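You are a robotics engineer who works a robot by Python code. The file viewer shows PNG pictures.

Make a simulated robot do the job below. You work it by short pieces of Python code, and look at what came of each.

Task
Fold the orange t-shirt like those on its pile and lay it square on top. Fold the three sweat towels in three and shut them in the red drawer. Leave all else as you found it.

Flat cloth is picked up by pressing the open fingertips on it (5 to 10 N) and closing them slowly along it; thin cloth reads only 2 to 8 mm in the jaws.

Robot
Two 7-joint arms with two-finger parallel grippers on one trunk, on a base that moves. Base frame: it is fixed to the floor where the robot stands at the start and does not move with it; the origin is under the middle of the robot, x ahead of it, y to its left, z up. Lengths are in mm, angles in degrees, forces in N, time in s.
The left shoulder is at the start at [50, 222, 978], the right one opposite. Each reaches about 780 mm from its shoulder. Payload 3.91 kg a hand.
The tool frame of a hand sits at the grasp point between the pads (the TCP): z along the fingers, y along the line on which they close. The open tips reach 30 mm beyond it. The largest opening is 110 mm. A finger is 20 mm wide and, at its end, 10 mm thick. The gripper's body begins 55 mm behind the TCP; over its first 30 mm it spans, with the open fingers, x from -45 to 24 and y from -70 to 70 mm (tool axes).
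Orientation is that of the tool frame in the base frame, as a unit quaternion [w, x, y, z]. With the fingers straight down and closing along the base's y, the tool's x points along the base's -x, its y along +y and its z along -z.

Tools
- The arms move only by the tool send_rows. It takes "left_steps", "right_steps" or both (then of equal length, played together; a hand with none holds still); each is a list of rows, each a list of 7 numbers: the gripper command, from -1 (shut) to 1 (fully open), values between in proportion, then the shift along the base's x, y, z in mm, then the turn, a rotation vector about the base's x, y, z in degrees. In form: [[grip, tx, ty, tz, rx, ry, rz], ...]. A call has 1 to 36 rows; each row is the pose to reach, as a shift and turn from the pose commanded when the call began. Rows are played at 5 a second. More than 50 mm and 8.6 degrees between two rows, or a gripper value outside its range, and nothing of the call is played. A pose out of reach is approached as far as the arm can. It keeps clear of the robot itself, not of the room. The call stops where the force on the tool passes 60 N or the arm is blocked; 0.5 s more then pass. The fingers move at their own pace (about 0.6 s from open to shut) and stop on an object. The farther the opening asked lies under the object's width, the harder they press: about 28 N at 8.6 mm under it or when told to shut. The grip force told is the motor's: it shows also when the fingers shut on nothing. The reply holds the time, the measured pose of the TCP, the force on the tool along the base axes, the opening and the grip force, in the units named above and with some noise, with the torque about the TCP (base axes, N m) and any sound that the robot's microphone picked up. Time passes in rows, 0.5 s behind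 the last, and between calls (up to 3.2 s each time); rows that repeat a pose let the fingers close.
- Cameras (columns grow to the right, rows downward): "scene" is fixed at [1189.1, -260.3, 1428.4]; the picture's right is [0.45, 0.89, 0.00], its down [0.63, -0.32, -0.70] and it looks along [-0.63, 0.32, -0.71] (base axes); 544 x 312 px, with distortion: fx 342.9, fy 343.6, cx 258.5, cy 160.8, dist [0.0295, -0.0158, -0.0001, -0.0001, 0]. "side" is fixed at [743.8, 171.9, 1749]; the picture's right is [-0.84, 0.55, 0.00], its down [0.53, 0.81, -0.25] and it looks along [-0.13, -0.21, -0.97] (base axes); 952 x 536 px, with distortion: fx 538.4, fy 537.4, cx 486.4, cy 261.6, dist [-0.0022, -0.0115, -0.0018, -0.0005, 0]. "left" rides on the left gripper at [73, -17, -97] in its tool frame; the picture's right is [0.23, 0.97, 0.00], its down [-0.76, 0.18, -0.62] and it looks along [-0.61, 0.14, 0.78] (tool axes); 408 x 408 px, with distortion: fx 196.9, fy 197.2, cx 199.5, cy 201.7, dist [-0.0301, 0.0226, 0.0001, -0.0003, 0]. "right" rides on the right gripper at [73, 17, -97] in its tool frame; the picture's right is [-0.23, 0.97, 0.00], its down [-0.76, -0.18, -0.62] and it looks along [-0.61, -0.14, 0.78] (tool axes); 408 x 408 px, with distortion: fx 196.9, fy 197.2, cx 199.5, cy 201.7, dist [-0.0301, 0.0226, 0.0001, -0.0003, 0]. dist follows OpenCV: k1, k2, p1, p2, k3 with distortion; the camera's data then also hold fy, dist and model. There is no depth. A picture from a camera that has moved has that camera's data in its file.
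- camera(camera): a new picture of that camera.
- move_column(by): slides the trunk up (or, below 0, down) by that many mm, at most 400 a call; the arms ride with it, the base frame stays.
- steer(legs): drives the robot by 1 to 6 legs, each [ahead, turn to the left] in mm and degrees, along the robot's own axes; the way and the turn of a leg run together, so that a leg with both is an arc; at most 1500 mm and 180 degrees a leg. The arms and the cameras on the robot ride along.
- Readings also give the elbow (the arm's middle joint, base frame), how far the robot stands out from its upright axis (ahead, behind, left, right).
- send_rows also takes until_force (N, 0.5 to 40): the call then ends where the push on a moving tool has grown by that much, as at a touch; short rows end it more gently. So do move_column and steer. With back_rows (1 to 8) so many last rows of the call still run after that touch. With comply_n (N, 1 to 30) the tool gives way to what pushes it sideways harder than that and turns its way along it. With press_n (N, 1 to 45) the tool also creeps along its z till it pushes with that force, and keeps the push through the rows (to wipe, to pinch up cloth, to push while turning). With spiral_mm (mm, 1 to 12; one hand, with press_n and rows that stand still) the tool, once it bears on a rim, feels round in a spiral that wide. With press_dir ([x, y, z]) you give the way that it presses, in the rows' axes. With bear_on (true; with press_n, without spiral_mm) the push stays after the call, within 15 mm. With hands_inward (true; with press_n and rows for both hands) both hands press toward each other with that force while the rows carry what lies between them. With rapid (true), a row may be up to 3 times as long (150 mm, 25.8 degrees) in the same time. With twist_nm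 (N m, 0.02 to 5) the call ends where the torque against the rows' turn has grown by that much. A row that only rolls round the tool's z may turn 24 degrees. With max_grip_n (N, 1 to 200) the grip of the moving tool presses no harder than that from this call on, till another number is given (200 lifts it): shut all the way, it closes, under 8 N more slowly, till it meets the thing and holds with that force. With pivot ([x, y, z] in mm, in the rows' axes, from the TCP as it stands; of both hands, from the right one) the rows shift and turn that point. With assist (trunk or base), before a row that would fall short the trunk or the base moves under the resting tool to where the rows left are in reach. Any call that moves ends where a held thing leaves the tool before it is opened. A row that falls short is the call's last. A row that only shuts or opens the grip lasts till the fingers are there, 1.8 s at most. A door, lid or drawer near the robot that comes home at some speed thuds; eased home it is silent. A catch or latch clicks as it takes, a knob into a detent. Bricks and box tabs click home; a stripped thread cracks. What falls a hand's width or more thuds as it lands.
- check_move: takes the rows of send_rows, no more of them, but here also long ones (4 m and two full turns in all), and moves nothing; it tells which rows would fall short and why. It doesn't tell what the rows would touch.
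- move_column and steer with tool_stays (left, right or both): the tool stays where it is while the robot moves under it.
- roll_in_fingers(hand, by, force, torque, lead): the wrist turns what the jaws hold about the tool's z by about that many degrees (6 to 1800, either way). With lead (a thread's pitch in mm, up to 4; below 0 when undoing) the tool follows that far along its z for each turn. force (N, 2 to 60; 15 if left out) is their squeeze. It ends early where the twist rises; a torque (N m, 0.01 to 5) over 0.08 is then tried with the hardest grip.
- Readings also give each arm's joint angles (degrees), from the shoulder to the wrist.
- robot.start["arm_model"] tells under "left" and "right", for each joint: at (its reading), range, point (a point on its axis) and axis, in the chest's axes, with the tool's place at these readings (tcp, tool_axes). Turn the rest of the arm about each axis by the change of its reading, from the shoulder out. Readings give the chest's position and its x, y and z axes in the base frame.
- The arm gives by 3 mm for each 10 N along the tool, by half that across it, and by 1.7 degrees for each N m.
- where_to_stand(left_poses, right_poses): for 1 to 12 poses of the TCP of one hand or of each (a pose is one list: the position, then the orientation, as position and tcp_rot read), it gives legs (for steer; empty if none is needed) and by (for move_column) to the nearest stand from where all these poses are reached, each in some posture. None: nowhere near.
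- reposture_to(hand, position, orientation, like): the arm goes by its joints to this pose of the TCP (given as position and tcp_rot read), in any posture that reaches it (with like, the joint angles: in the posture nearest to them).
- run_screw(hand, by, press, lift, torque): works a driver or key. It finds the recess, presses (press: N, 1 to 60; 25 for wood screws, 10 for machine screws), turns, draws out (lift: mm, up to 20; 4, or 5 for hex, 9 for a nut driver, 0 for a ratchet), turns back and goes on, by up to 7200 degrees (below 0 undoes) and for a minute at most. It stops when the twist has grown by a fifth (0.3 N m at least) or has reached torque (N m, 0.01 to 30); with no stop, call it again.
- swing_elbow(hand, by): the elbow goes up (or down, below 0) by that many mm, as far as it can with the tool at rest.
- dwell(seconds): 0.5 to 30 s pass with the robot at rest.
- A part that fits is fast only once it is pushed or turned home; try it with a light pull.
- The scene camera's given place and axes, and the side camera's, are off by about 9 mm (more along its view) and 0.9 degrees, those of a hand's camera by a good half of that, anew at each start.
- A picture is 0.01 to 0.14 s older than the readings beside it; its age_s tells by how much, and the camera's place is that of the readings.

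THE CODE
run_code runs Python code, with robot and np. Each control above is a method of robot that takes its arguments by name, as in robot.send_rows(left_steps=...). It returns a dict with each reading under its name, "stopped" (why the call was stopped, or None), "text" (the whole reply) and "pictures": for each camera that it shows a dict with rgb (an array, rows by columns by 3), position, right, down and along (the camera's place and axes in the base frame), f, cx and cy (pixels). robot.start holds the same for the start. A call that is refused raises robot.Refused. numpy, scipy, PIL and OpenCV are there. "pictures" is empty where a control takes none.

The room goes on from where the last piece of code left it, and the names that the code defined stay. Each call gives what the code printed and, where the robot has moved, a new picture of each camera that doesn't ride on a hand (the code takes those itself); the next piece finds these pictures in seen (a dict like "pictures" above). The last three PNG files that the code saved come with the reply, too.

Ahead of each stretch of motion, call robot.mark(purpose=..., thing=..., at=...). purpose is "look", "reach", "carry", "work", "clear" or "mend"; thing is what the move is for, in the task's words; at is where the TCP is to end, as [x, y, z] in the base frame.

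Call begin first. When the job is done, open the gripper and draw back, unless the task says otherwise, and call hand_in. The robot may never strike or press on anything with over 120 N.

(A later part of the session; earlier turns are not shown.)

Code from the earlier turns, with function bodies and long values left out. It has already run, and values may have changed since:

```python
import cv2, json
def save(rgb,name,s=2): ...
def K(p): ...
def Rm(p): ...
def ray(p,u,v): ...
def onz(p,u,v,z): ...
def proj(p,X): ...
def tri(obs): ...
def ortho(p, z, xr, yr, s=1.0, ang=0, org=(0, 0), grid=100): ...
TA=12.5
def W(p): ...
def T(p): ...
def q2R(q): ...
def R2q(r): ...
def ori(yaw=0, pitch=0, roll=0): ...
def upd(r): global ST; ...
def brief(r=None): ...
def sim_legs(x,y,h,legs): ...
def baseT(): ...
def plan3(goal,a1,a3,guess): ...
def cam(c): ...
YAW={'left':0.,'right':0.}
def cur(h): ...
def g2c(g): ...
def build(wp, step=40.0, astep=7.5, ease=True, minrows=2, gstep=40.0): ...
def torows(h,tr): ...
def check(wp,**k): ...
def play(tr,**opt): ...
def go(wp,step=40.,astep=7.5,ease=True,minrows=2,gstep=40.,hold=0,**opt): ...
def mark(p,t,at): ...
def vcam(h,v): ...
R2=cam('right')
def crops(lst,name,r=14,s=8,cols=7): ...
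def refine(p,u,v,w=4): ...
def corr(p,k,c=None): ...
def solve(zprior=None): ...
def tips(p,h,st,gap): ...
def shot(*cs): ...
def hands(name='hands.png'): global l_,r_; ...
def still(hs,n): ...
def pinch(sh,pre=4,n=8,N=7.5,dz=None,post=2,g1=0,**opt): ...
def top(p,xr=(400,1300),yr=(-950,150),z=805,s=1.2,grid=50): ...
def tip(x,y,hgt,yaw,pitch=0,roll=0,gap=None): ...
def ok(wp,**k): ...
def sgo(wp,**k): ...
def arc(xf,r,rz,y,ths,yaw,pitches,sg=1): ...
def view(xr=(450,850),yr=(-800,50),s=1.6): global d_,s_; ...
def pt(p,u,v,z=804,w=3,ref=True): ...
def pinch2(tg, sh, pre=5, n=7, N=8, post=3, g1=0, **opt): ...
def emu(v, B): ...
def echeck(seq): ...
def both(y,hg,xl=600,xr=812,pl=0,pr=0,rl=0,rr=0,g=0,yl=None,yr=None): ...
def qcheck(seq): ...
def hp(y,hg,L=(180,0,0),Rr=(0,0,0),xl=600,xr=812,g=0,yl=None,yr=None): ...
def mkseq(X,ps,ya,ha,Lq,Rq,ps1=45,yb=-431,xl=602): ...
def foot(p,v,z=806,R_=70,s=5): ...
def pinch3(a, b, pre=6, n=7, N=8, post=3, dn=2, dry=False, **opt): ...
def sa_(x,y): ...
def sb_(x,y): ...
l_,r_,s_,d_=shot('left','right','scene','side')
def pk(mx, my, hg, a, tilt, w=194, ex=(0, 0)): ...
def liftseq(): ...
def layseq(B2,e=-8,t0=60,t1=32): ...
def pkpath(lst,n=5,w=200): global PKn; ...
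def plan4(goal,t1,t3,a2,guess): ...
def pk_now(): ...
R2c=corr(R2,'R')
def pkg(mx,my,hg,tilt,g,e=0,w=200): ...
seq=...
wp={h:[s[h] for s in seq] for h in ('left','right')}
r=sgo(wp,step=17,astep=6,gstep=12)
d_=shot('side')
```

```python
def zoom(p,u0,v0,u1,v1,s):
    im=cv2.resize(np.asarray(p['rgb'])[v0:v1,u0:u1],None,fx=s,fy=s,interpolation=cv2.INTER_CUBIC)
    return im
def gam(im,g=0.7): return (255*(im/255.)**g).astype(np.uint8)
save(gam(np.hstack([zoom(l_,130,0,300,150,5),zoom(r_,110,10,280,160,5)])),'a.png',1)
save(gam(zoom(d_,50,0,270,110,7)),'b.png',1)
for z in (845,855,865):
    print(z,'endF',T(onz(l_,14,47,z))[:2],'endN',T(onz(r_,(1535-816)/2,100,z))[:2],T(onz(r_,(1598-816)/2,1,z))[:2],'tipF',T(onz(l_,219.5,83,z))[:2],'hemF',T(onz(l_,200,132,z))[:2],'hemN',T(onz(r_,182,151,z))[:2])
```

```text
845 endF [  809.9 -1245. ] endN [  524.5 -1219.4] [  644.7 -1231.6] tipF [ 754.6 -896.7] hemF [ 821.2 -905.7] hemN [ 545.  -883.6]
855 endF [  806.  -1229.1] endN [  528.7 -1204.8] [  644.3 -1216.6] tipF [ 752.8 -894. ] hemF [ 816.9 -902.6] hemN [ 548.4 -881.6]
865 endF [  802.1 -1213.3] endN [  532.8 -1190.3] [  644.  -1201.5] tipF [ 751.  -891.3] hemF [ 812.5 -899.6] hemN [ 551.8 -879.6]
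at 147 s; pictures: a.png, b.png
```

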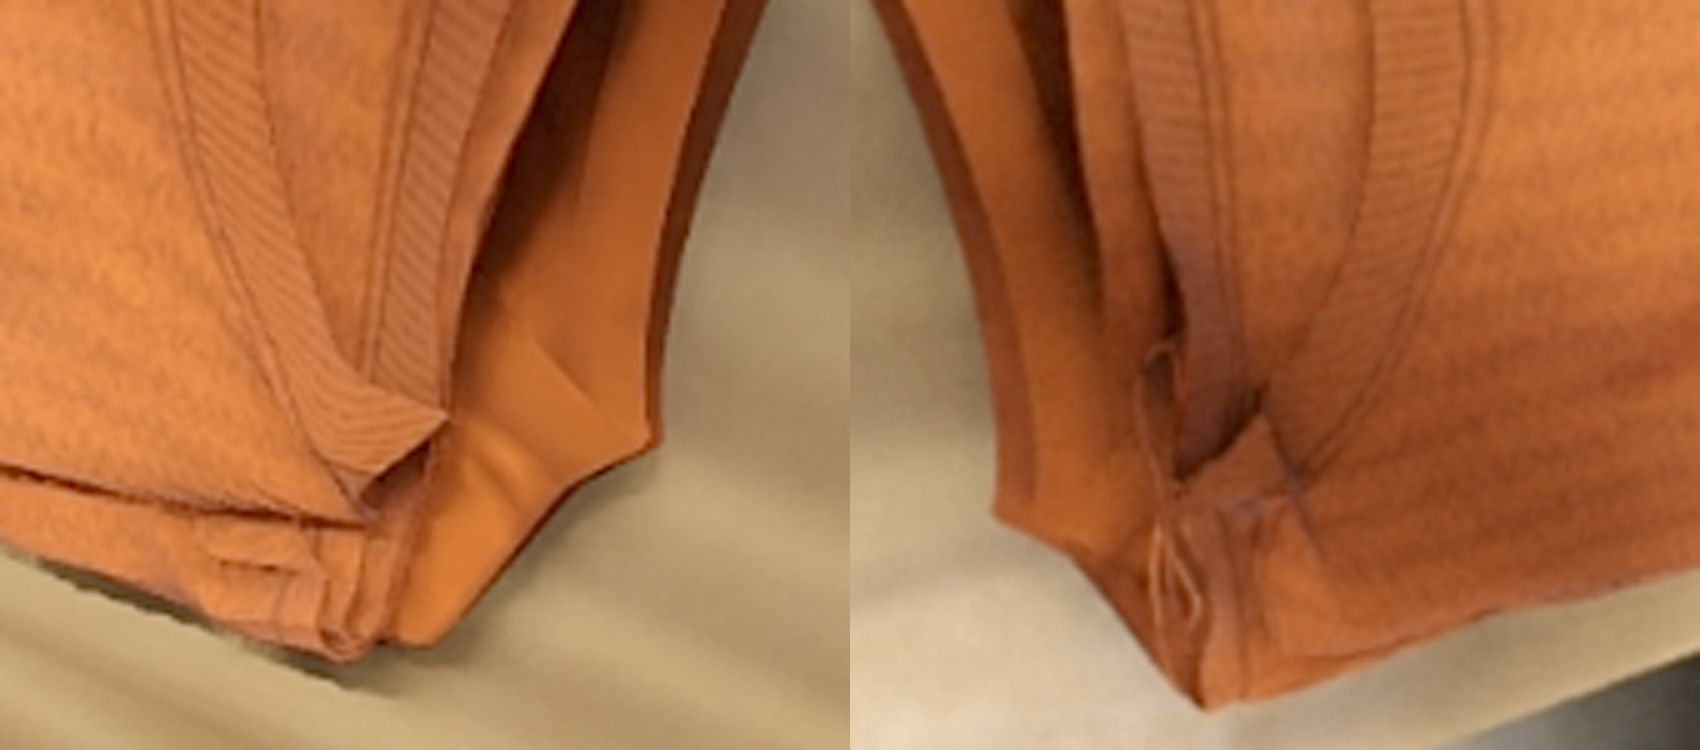

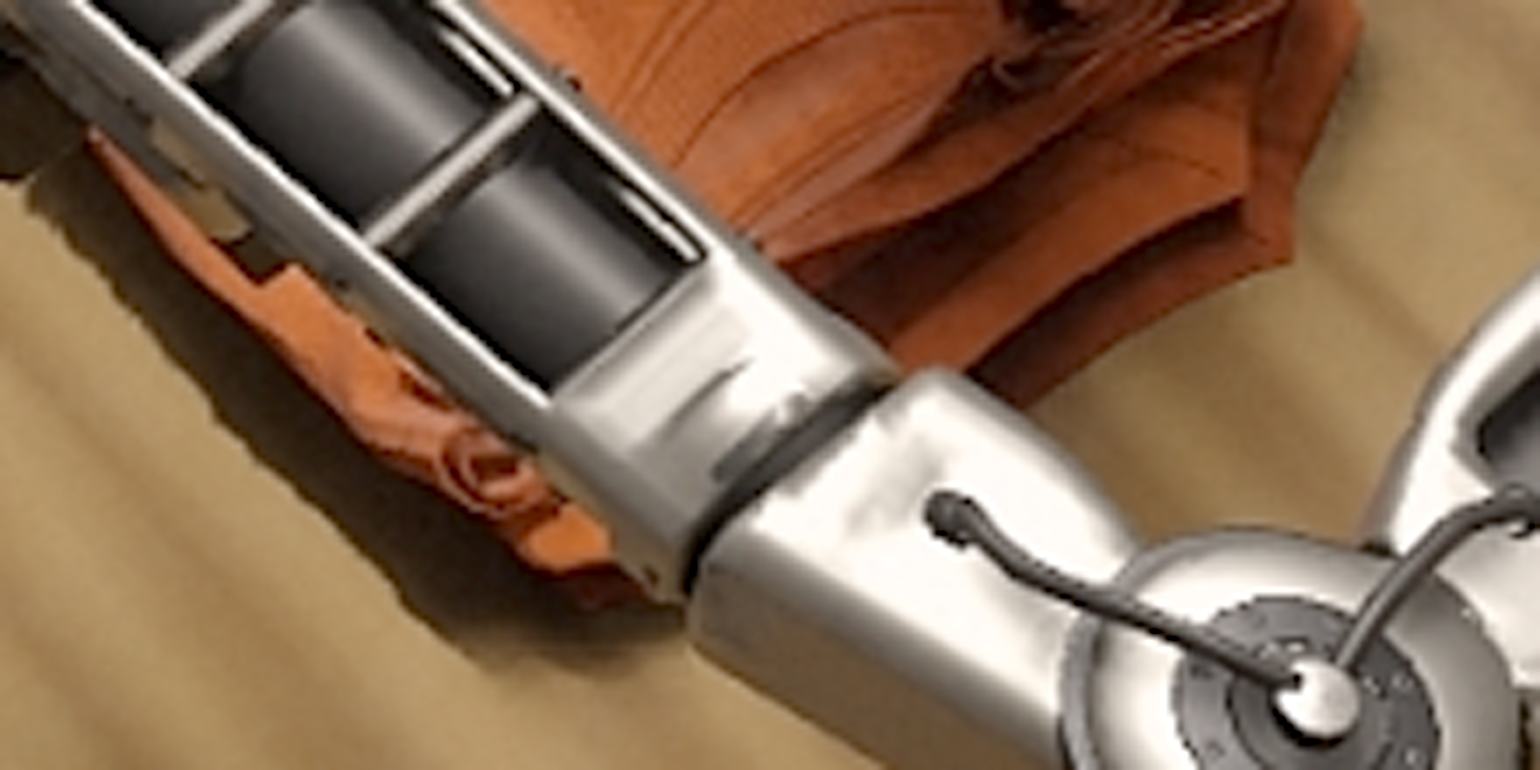

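```python
def hh(yl,yr,hg,g=0,rl=0): return {'left':tip(766,yl,hg,28,0,rl,g),'right':tip(598,yr,hg,-152,0,rl,g)}
def seqwp(seq): return {h:[s[h] for s in seq] for h in seq[0]}
wp=seqwp([hh(-935,-925,110,10,-8),hh(-962,-948,56,0,-3)])
mark('reach','orange t-shirt',wp['left'][-1])
r=sgo(wp,step=30)
if r:
    a=hh(-962,-948,46,0,-3);b_=hh(-943,-943,46,0,-3)
    mark('work','orange t-shirt',b_['left'])
    r=pinch3(a,b_,pre=6,n=4,N=4,post=0)
hands()
```

```text
8 rows: every row is in reach
t=149.5 stopped=None
 left: T=[ 766.1 -960.9  887.9] F=[-0.3  2.5  0.1] gap=0.0 gf=22.2 q=[100, 31, -86, 84, -82, 96, -63] elb=[ 742. -667. 1027.]
 right: T=[ 598.4 -946.2  887.8] F=[-1.4  0.9  2.8] gap=0.0 gf=19.7 q=[115, 5, -97, 96, -68, 86, 24] elb=[  406. -1151.  1102.]
 base T=[ 282.7 -775.1] hd=-35.9 chest z=978.9 out=[560.0, 290.0, 420.0, 290.0]
t=152.0 stopped=None
 left: T=[ 765.8 -942.2  878.6] F=[ 0.  -4.4  2.6] gap=0.0 gf=22.2 q=[99, 35, -86, 88, -83, 96, -62] elb=[ 745. -647. 1020.]
 right: T=[ 597.3 -941.6  881.3] F=[-1.4 -0.5  0.9] gap=0.0 gf=20.2 q=[114, 4, -97, 96, -68, 85, 25] elb=[  409. -1149.  1099.]
 base T=[ 282.7 -775.2] hd=-35.9 chest z=978.9 out=[550.0, 290.0, 440.0, 290.0]
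at 152 s; pictures: scene, side, hands.png
```

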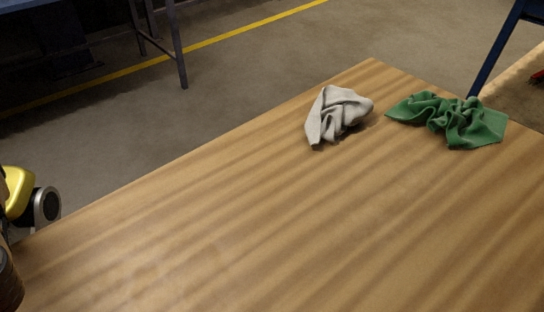

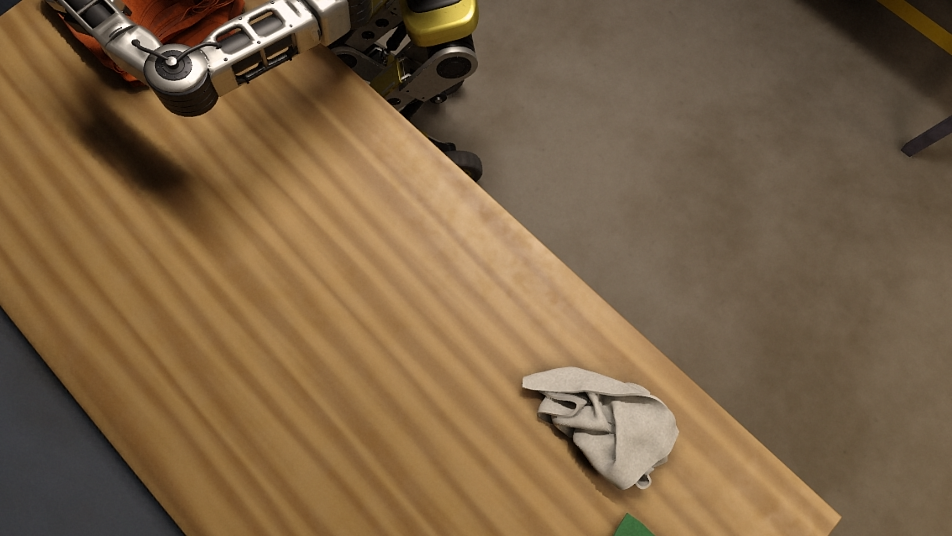

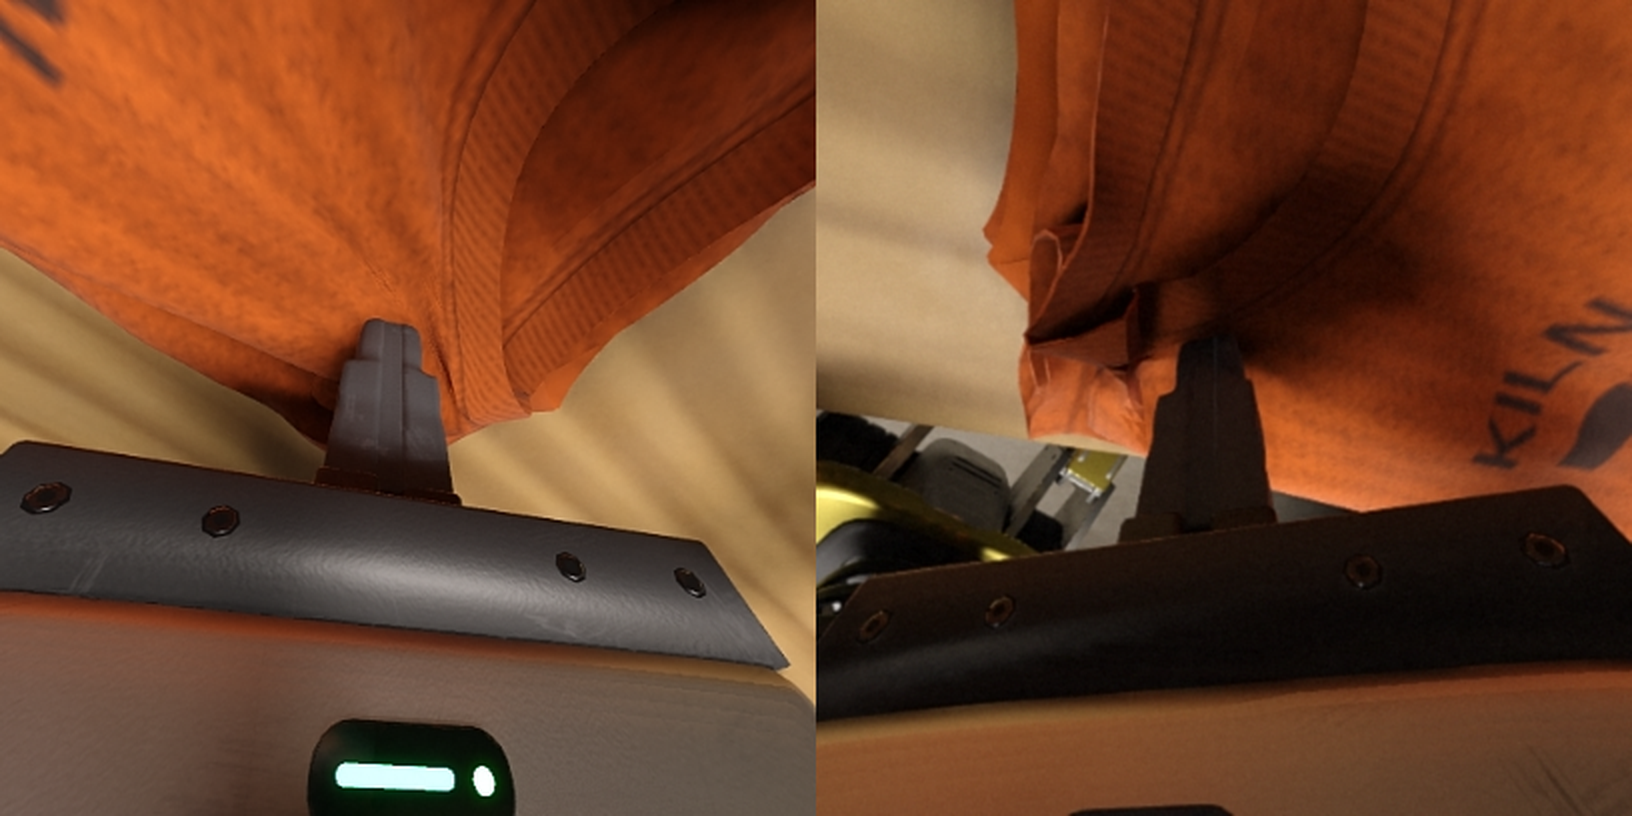

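```python
seq=[hh(-938,-936,57,0,-3),hh(-880,-880,56,0,-3),hh(-872,-870,47,0,-3),hh(-870,-868,60,0,-3),{'left':tip(790,-880,215,10,-6,-20,40),'right':tip(560,-900,215,-170,6,-20,40)}]
wp=seqwp(seq)
mark('work','orange t-shirt',seq[2]['left'])
r=sgo({h:w[:3] for h,w in wp.items()},step=12)
mark('clear','orange t-shirt',seq[-1]['left'])
r=sgo({h:w[3:] for h,w in wp.items()},step=35)
hands();d_=shot('side')
save(np.hstack([ortho(p,852,(480,900),(-1280,-780),1.25,TA,grid=50) for p in (d_,l_,r_)]),'a.png',1)
```

```text
9 rows: every row is in reach
t=154.9 stopped=None
 left: T=[ 765.9 -869.3  876. ] F=[-0.2 -0.8 -0.4] gap=0.0 gf=21.9 q=[99, 49, -85, 101, -82, 97, -63] elb=[ 742. -578. 1014.]
 right: T=[ 598.  -868.4  878.9] F=[-2.  -0.3  1.7] gap=0.0 gf=19.8 q=[115, -7, -95, 91, -66, 84, 32] elb=[  438. -1096.  1102.]
 base T=[ 282.7 -775.2] hd=-35.9 chest z=978.9 out=[510.0, 290.0, 500.0, 290.0]
7 rows: right hand would fall short: row 7 (row 7: the arm would meet the robot's body; short by 13.0 mm and 3.0 degrees; the last pose is in reach with the trunk moved by 50.0 mm; with assist the robot looks for a place from which the rows are in reach)
NOT MOVED
at 156 s; pictures: scene, side, hands.png, a.png
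```

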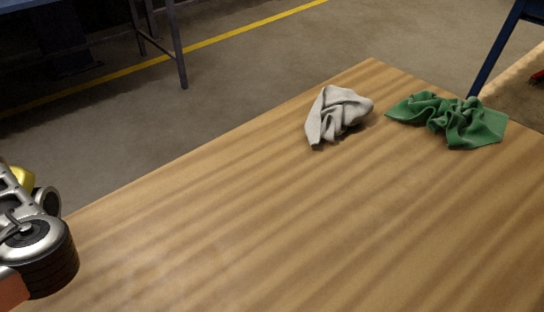

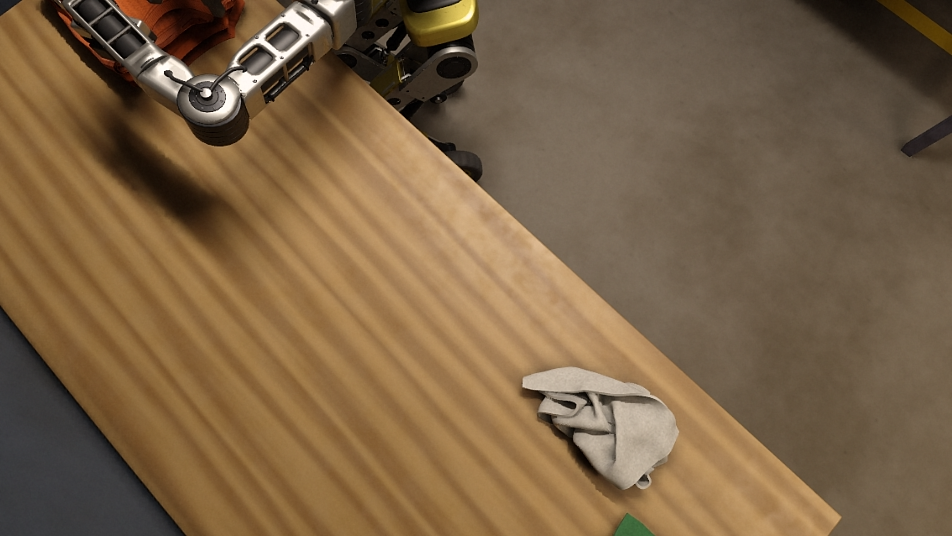

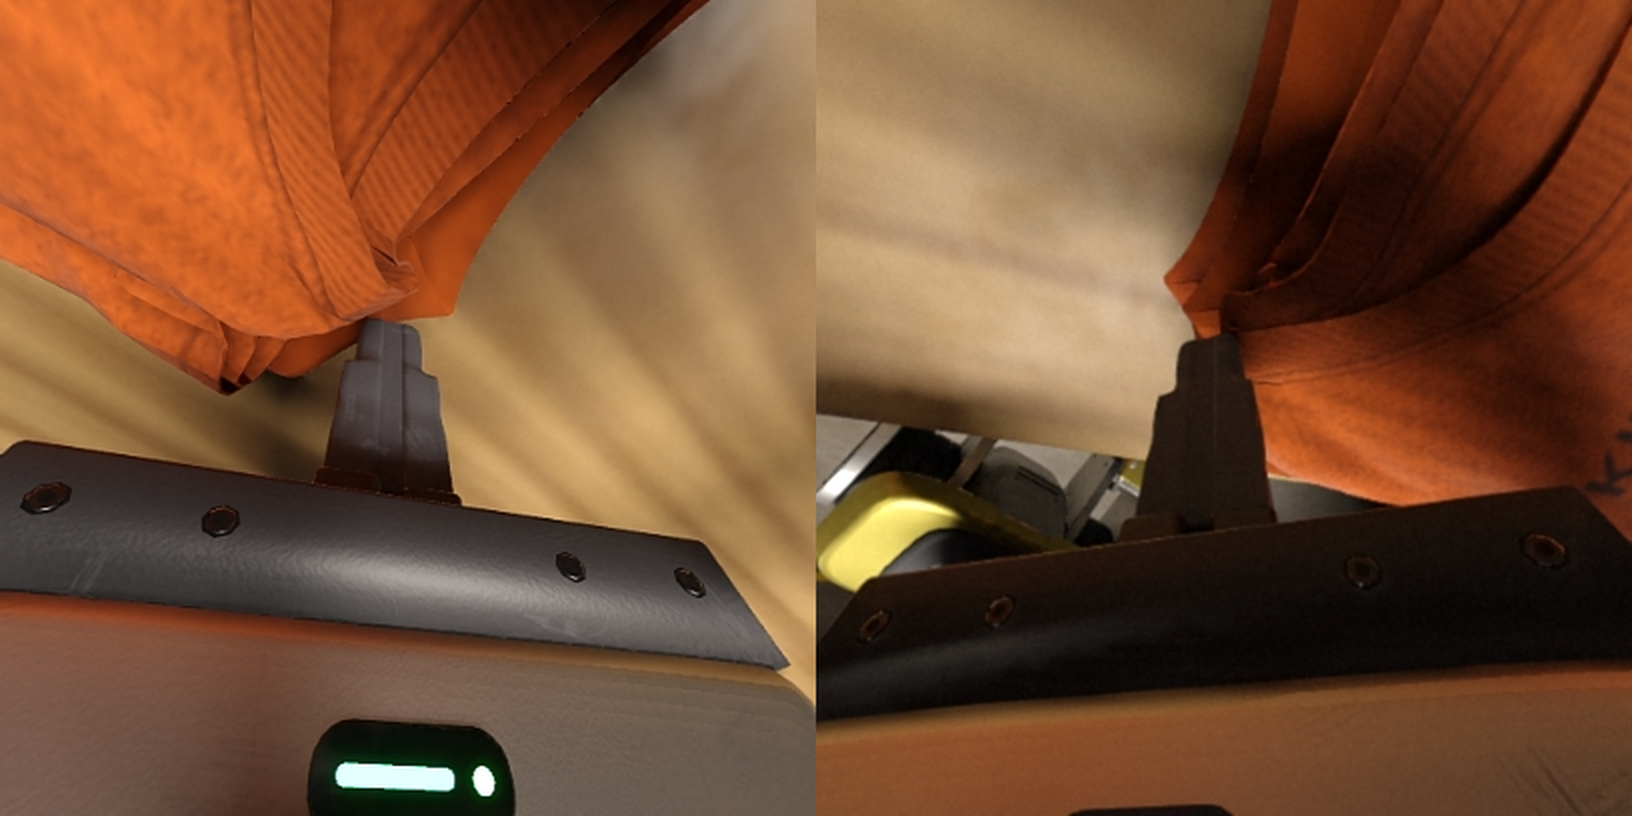

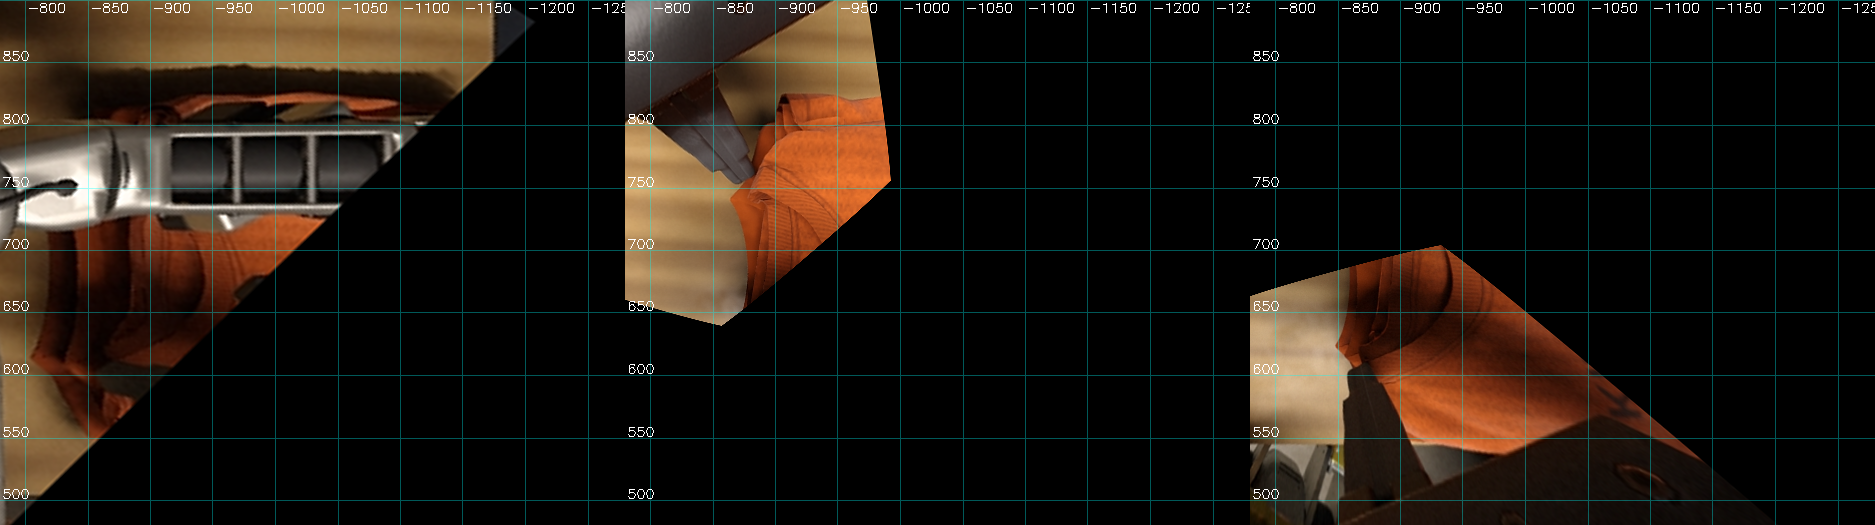

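```python
seq=[hh(-870,-870,75,0,-3),{'left':tip(720,-930,190,24,0,-3,30),'right':tip(540,-1000,170,-165,0,-3,30)},{'left':tip(665,-985,265,15,5,-3,60),'right':tip(440,-1160,240,-205,10,-15,60)}]
wp=seqwp(seq)
mark('clear','orange t-shirt',seq[-1]['left'])
r=sgo(wp,step=40)
hands();d_=shot('side')
save(np.hstack([ortho(p,852,(480,900),(-1300,-780),1.6,TA,grid=50) for p in (d_,l_)]),'a.png',1)
```

```text
13 rows: every row is in reach
t=158.6 stopped=None
 left: T=[ 662.7 -983.7 1096.8] F=[ 0.6  0.5 -2.4] gap=58.6 gf=0.0 q=[134, 14, -97, 69, -56, 106, -71] elb=[ 655. -705. 1181.]
 right: T=[  435.3 -1151.9  1070. ] F=[-0.2  1.9 -1.4] gap=58.9 gf=0.0 q=[145, 49, -98, 111, -62, 106, 49] elb=[  164. -1231.  1149.]
 base T=[ 282.7 -775.1] hd=-35.9 chest z=978.9 out=[480.0, 290.0, 340.0, 500.0]
at 159 s; pictures: scene, side, hands.png, a.png
```

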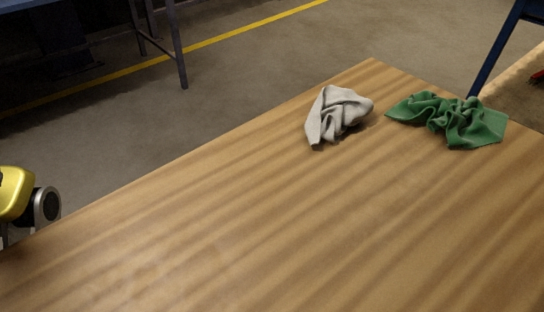

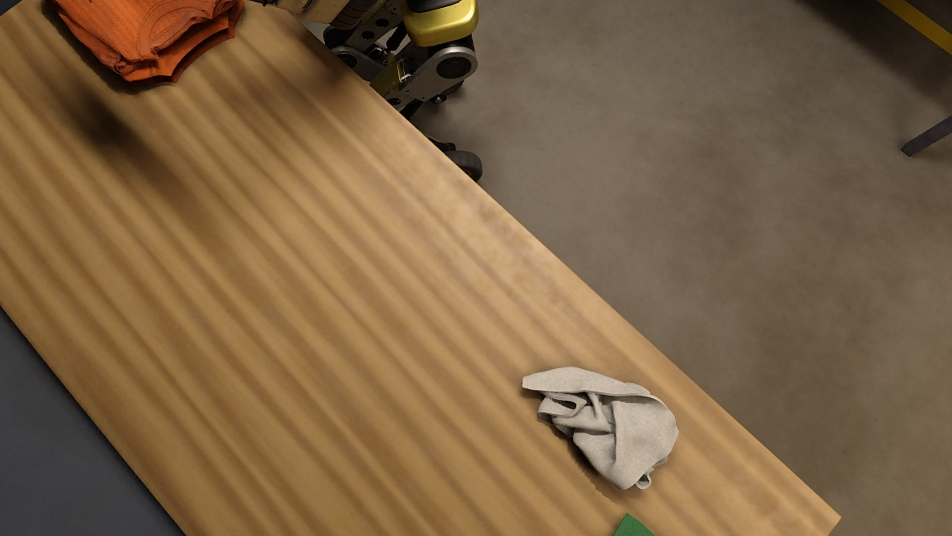

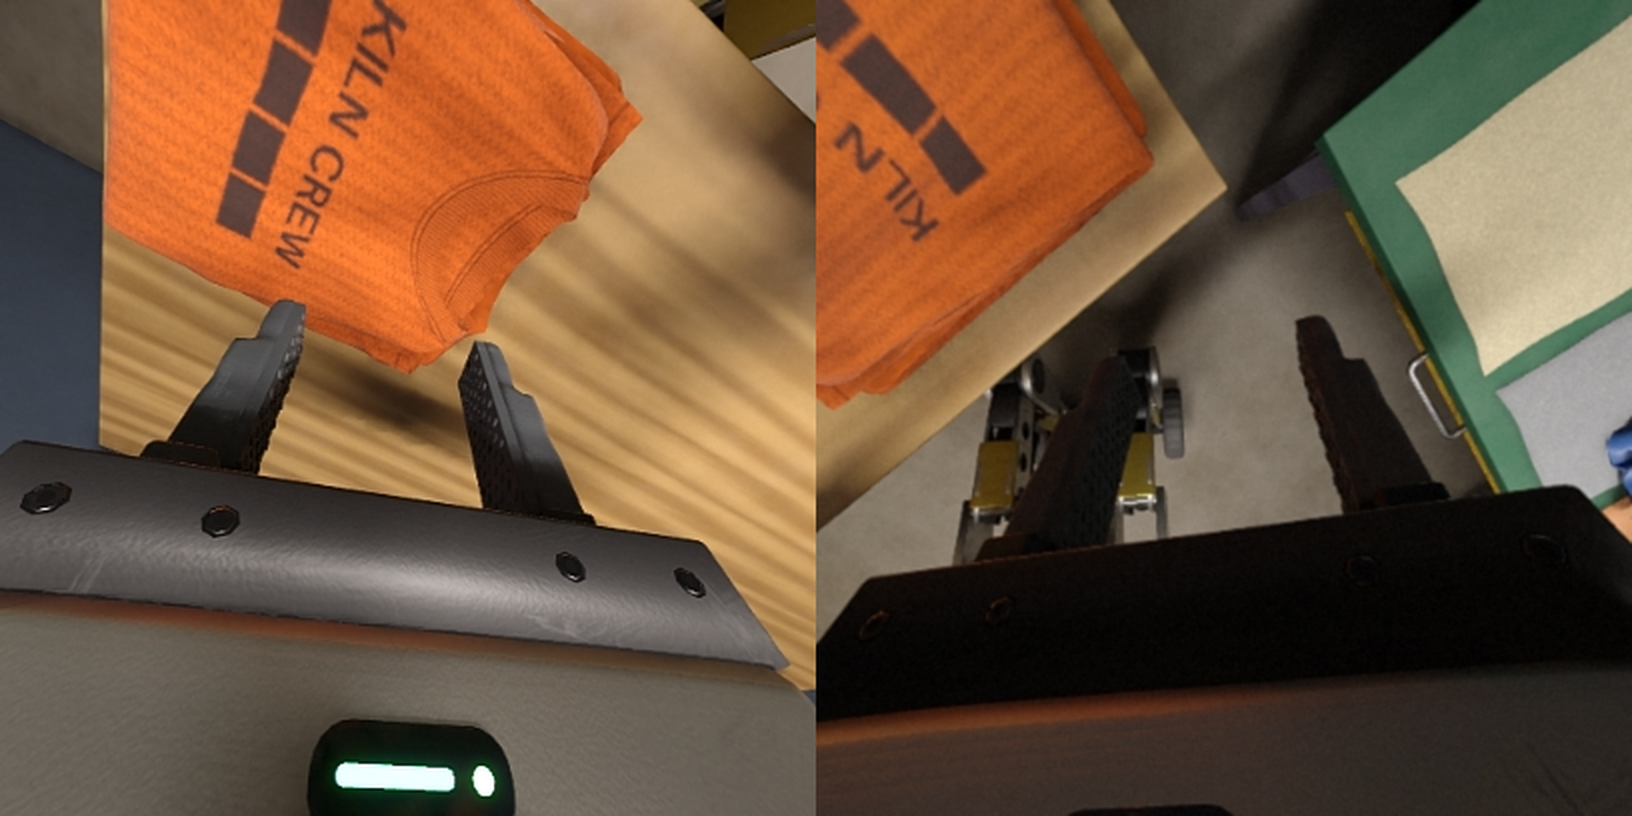

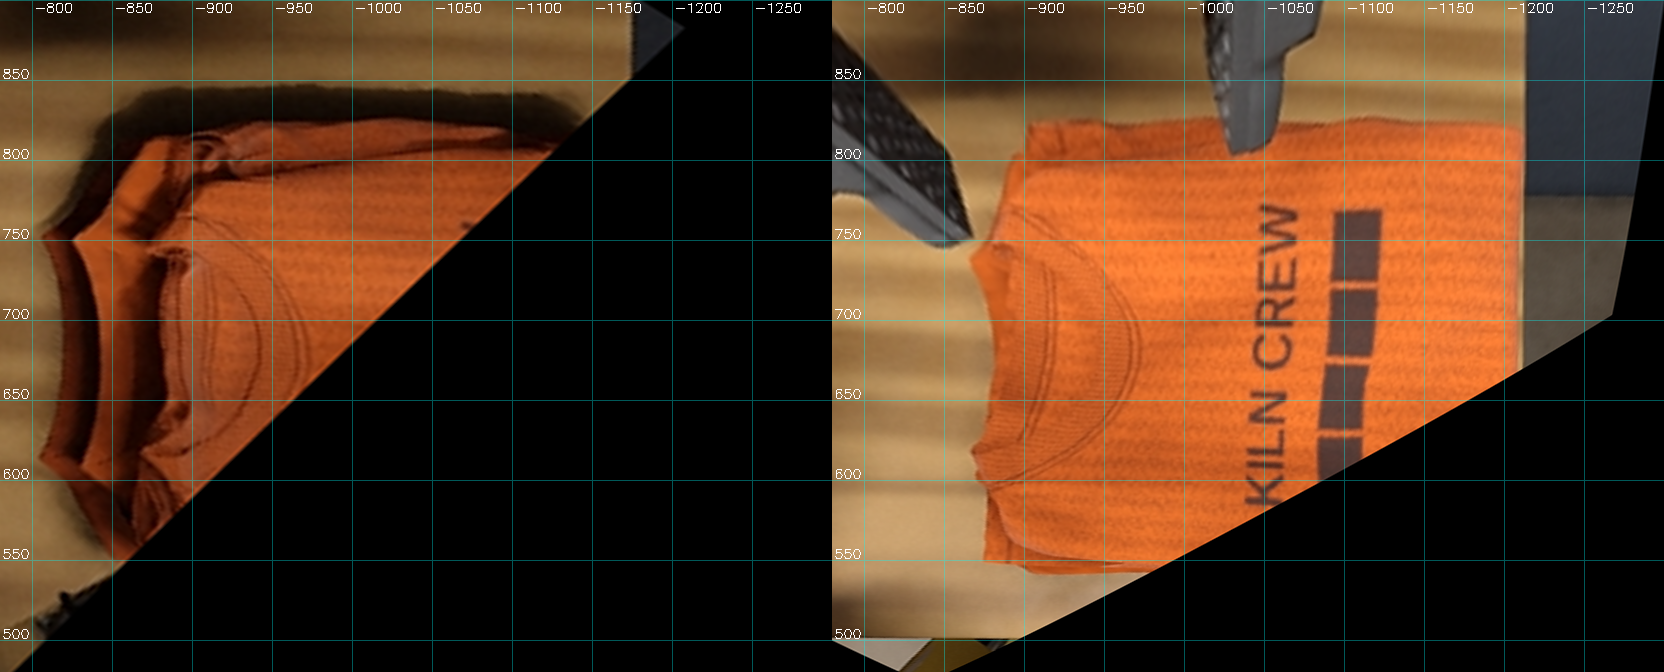

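```python
PILE_L,PILE_R=l_,r_
save(np.hstack([zoom(R2c,100,195,230,285,7),zoom(r_,240,40,408,280,630/240)[:630]]),'a.png',1)
save(ortho(r_,850,(480,900),(-1300,-780),1.6,TA,grid=50),'b.png',1)
for a,b_ in [((182,231),(290,91)),((196,222),(254,67))]:
    X,e=tri([(R2c,*a),(r_,*b_)]);print(T(X),e)
```

```text
[  397.3 -1380.7   765.4] [3.9, 3.9]
[  470.3 -1349.5   748.8] [1.5, 1.5]
at 159 s; pictures: a.png, b.png
```

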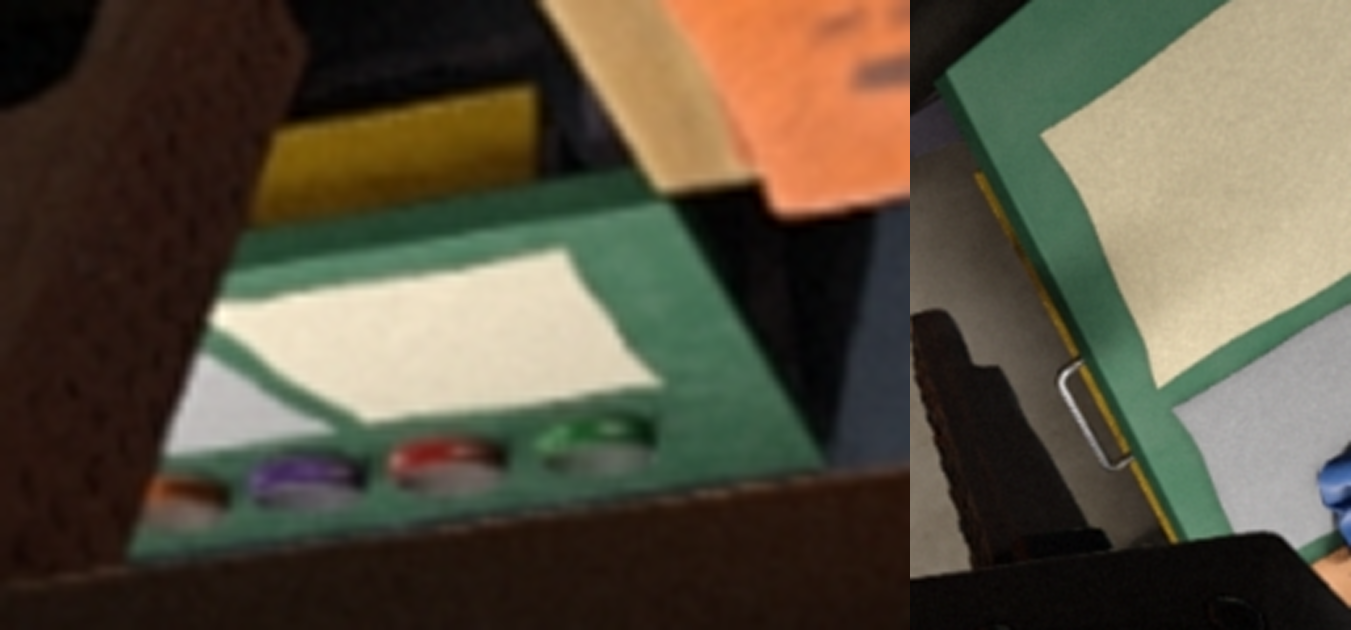

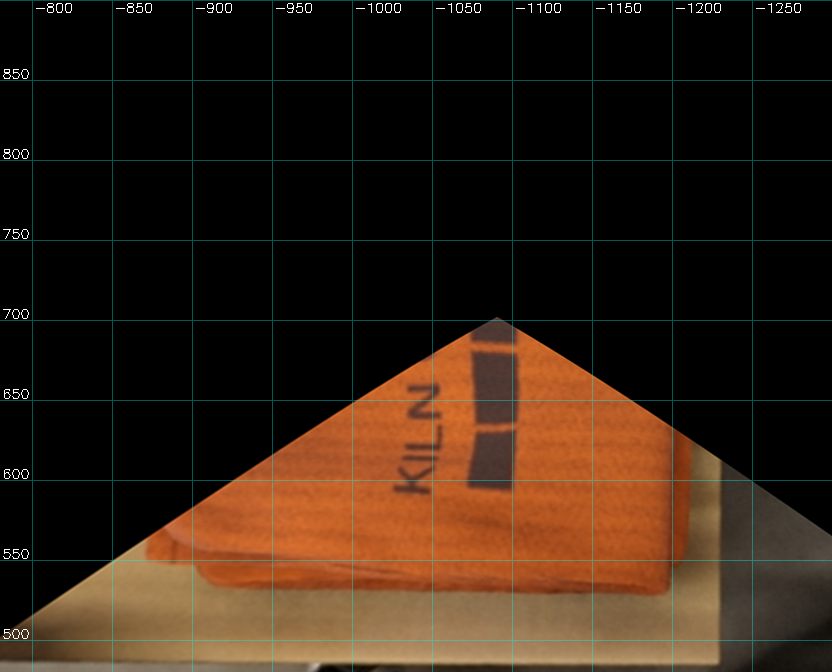

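```python
print(T(onz(r_,397,222,775)),T(onz(r_,402,240,765)),T(onz(r_,340,196,757)),T(onz(r_,333,187,757)),T(onz(r_,345,245,757)))
print(T(onz(R2c,69,258,790)))
save(np.hstack([ortho(R2c,758,(-700,500),(-2100,-1250),0.8,TA),ortho(r_,758,(-700,500),(-2100,-1250),0.8,TA)]),'a.png',1)
```

```text
[  -46.8 -1470.9   775. ] [ -129.2 -1474.    765. ] [  108.7 -1383.4   757. ] [  143.  -1377.8   757. ] [  -42.5 -1340.    757. ]
[ -195.3 -1431.1   790. ]
at 159 s; pictures: a.png
```

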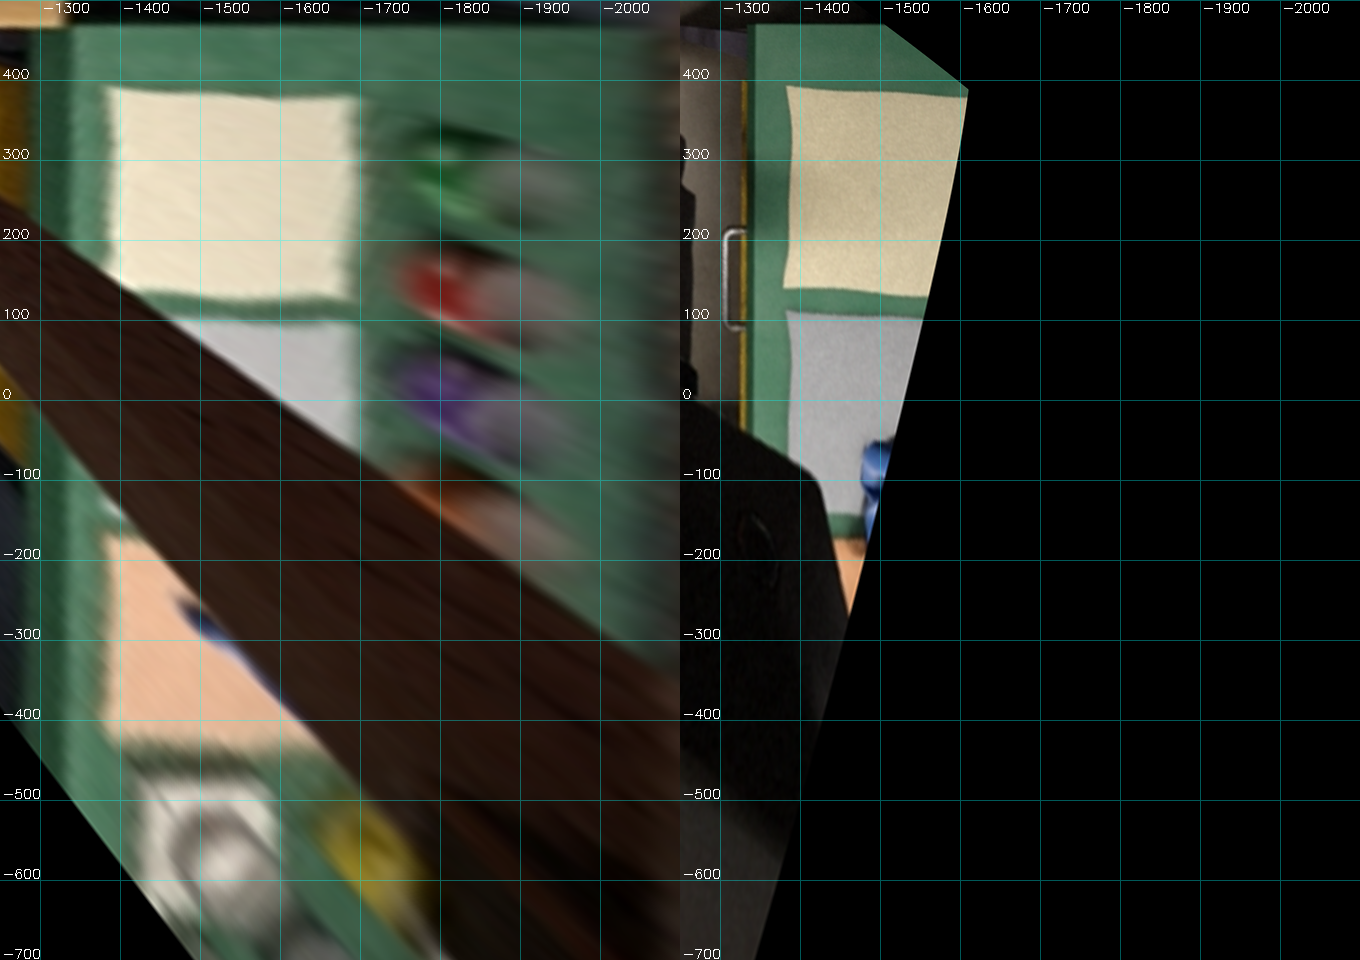

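```python
def drive(legs,**k):
    b0=baseT();r=upd(robot.steer(legs=legs,**k));dh=(baseT()[2]-b0[2]+180)%360-180
    tot=sum(l[1] for l in legs)
    if not r['stopped']: dh+=360*np.round((tot-dh)/360)
    if 'tool_stays' not in k:
        for h in YAW: YAW[h]+=dh
    elif k['tool_stays']!='both':
        YAW['left' if k['tool_stays']=='right' else 'right']+=dh
    brief();return r
legs=plan4([-130,-1120,-90],-20,30,0,[-170,-70,500]);print(legs)
for i in range(1,4): print(sim_legs(*baseT(),legs[:i]))
```

```text
[[-362.42522066376944, -20], [0, -64.1], [632.37951530563, 30]]
[  31.8 -516.1  -55.9]
[  31.8 -516.1 -120. ]
[ -130. -1120.   -90.]
at 159 s; pictures: none, as the robot has not moved
```

```python
legs=[[-150,-12],[0,-63],[415,0]]
print(sim_legs(*baseT(),legs))
mark('reach','blue sweat towel',[-130,-1480,1090])
r=drive(legs)
hands()
save(np.hstack([ortho(p,775,(-500,300),(-1950,-1250),1.1,TA,grid=50) for p in (l_,r_)]),'a.png',1)
```

```text
[   23.3 -1062.8  -110.9]
t=165.0 stopped=None
 left: T=[  -40.5 -1490.5  1096.8] F=[ 0.4  0.9 -2. ] gap=58.6 gf=0.2 q=[134, 15, -96, 70, -56, 106, -71] elb=[  223. -1398.  1181.]
 right: T=[ -271.1 -1326.3  1069.9] F=[ 1.4  0.5 -0.6] gap=58.9 gf=0.1 q=[145, 50, -98, 111, -62, 106, 49] elb=[ -430. -1092.  1148.]
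 base T=[   37.9 -1064.8] hd=-108.3 chest z=978.9 out=[480.0, 290.0, 340.0, 500.0]
at 165 s; pictures: scene, side, hands.png, a.png
```

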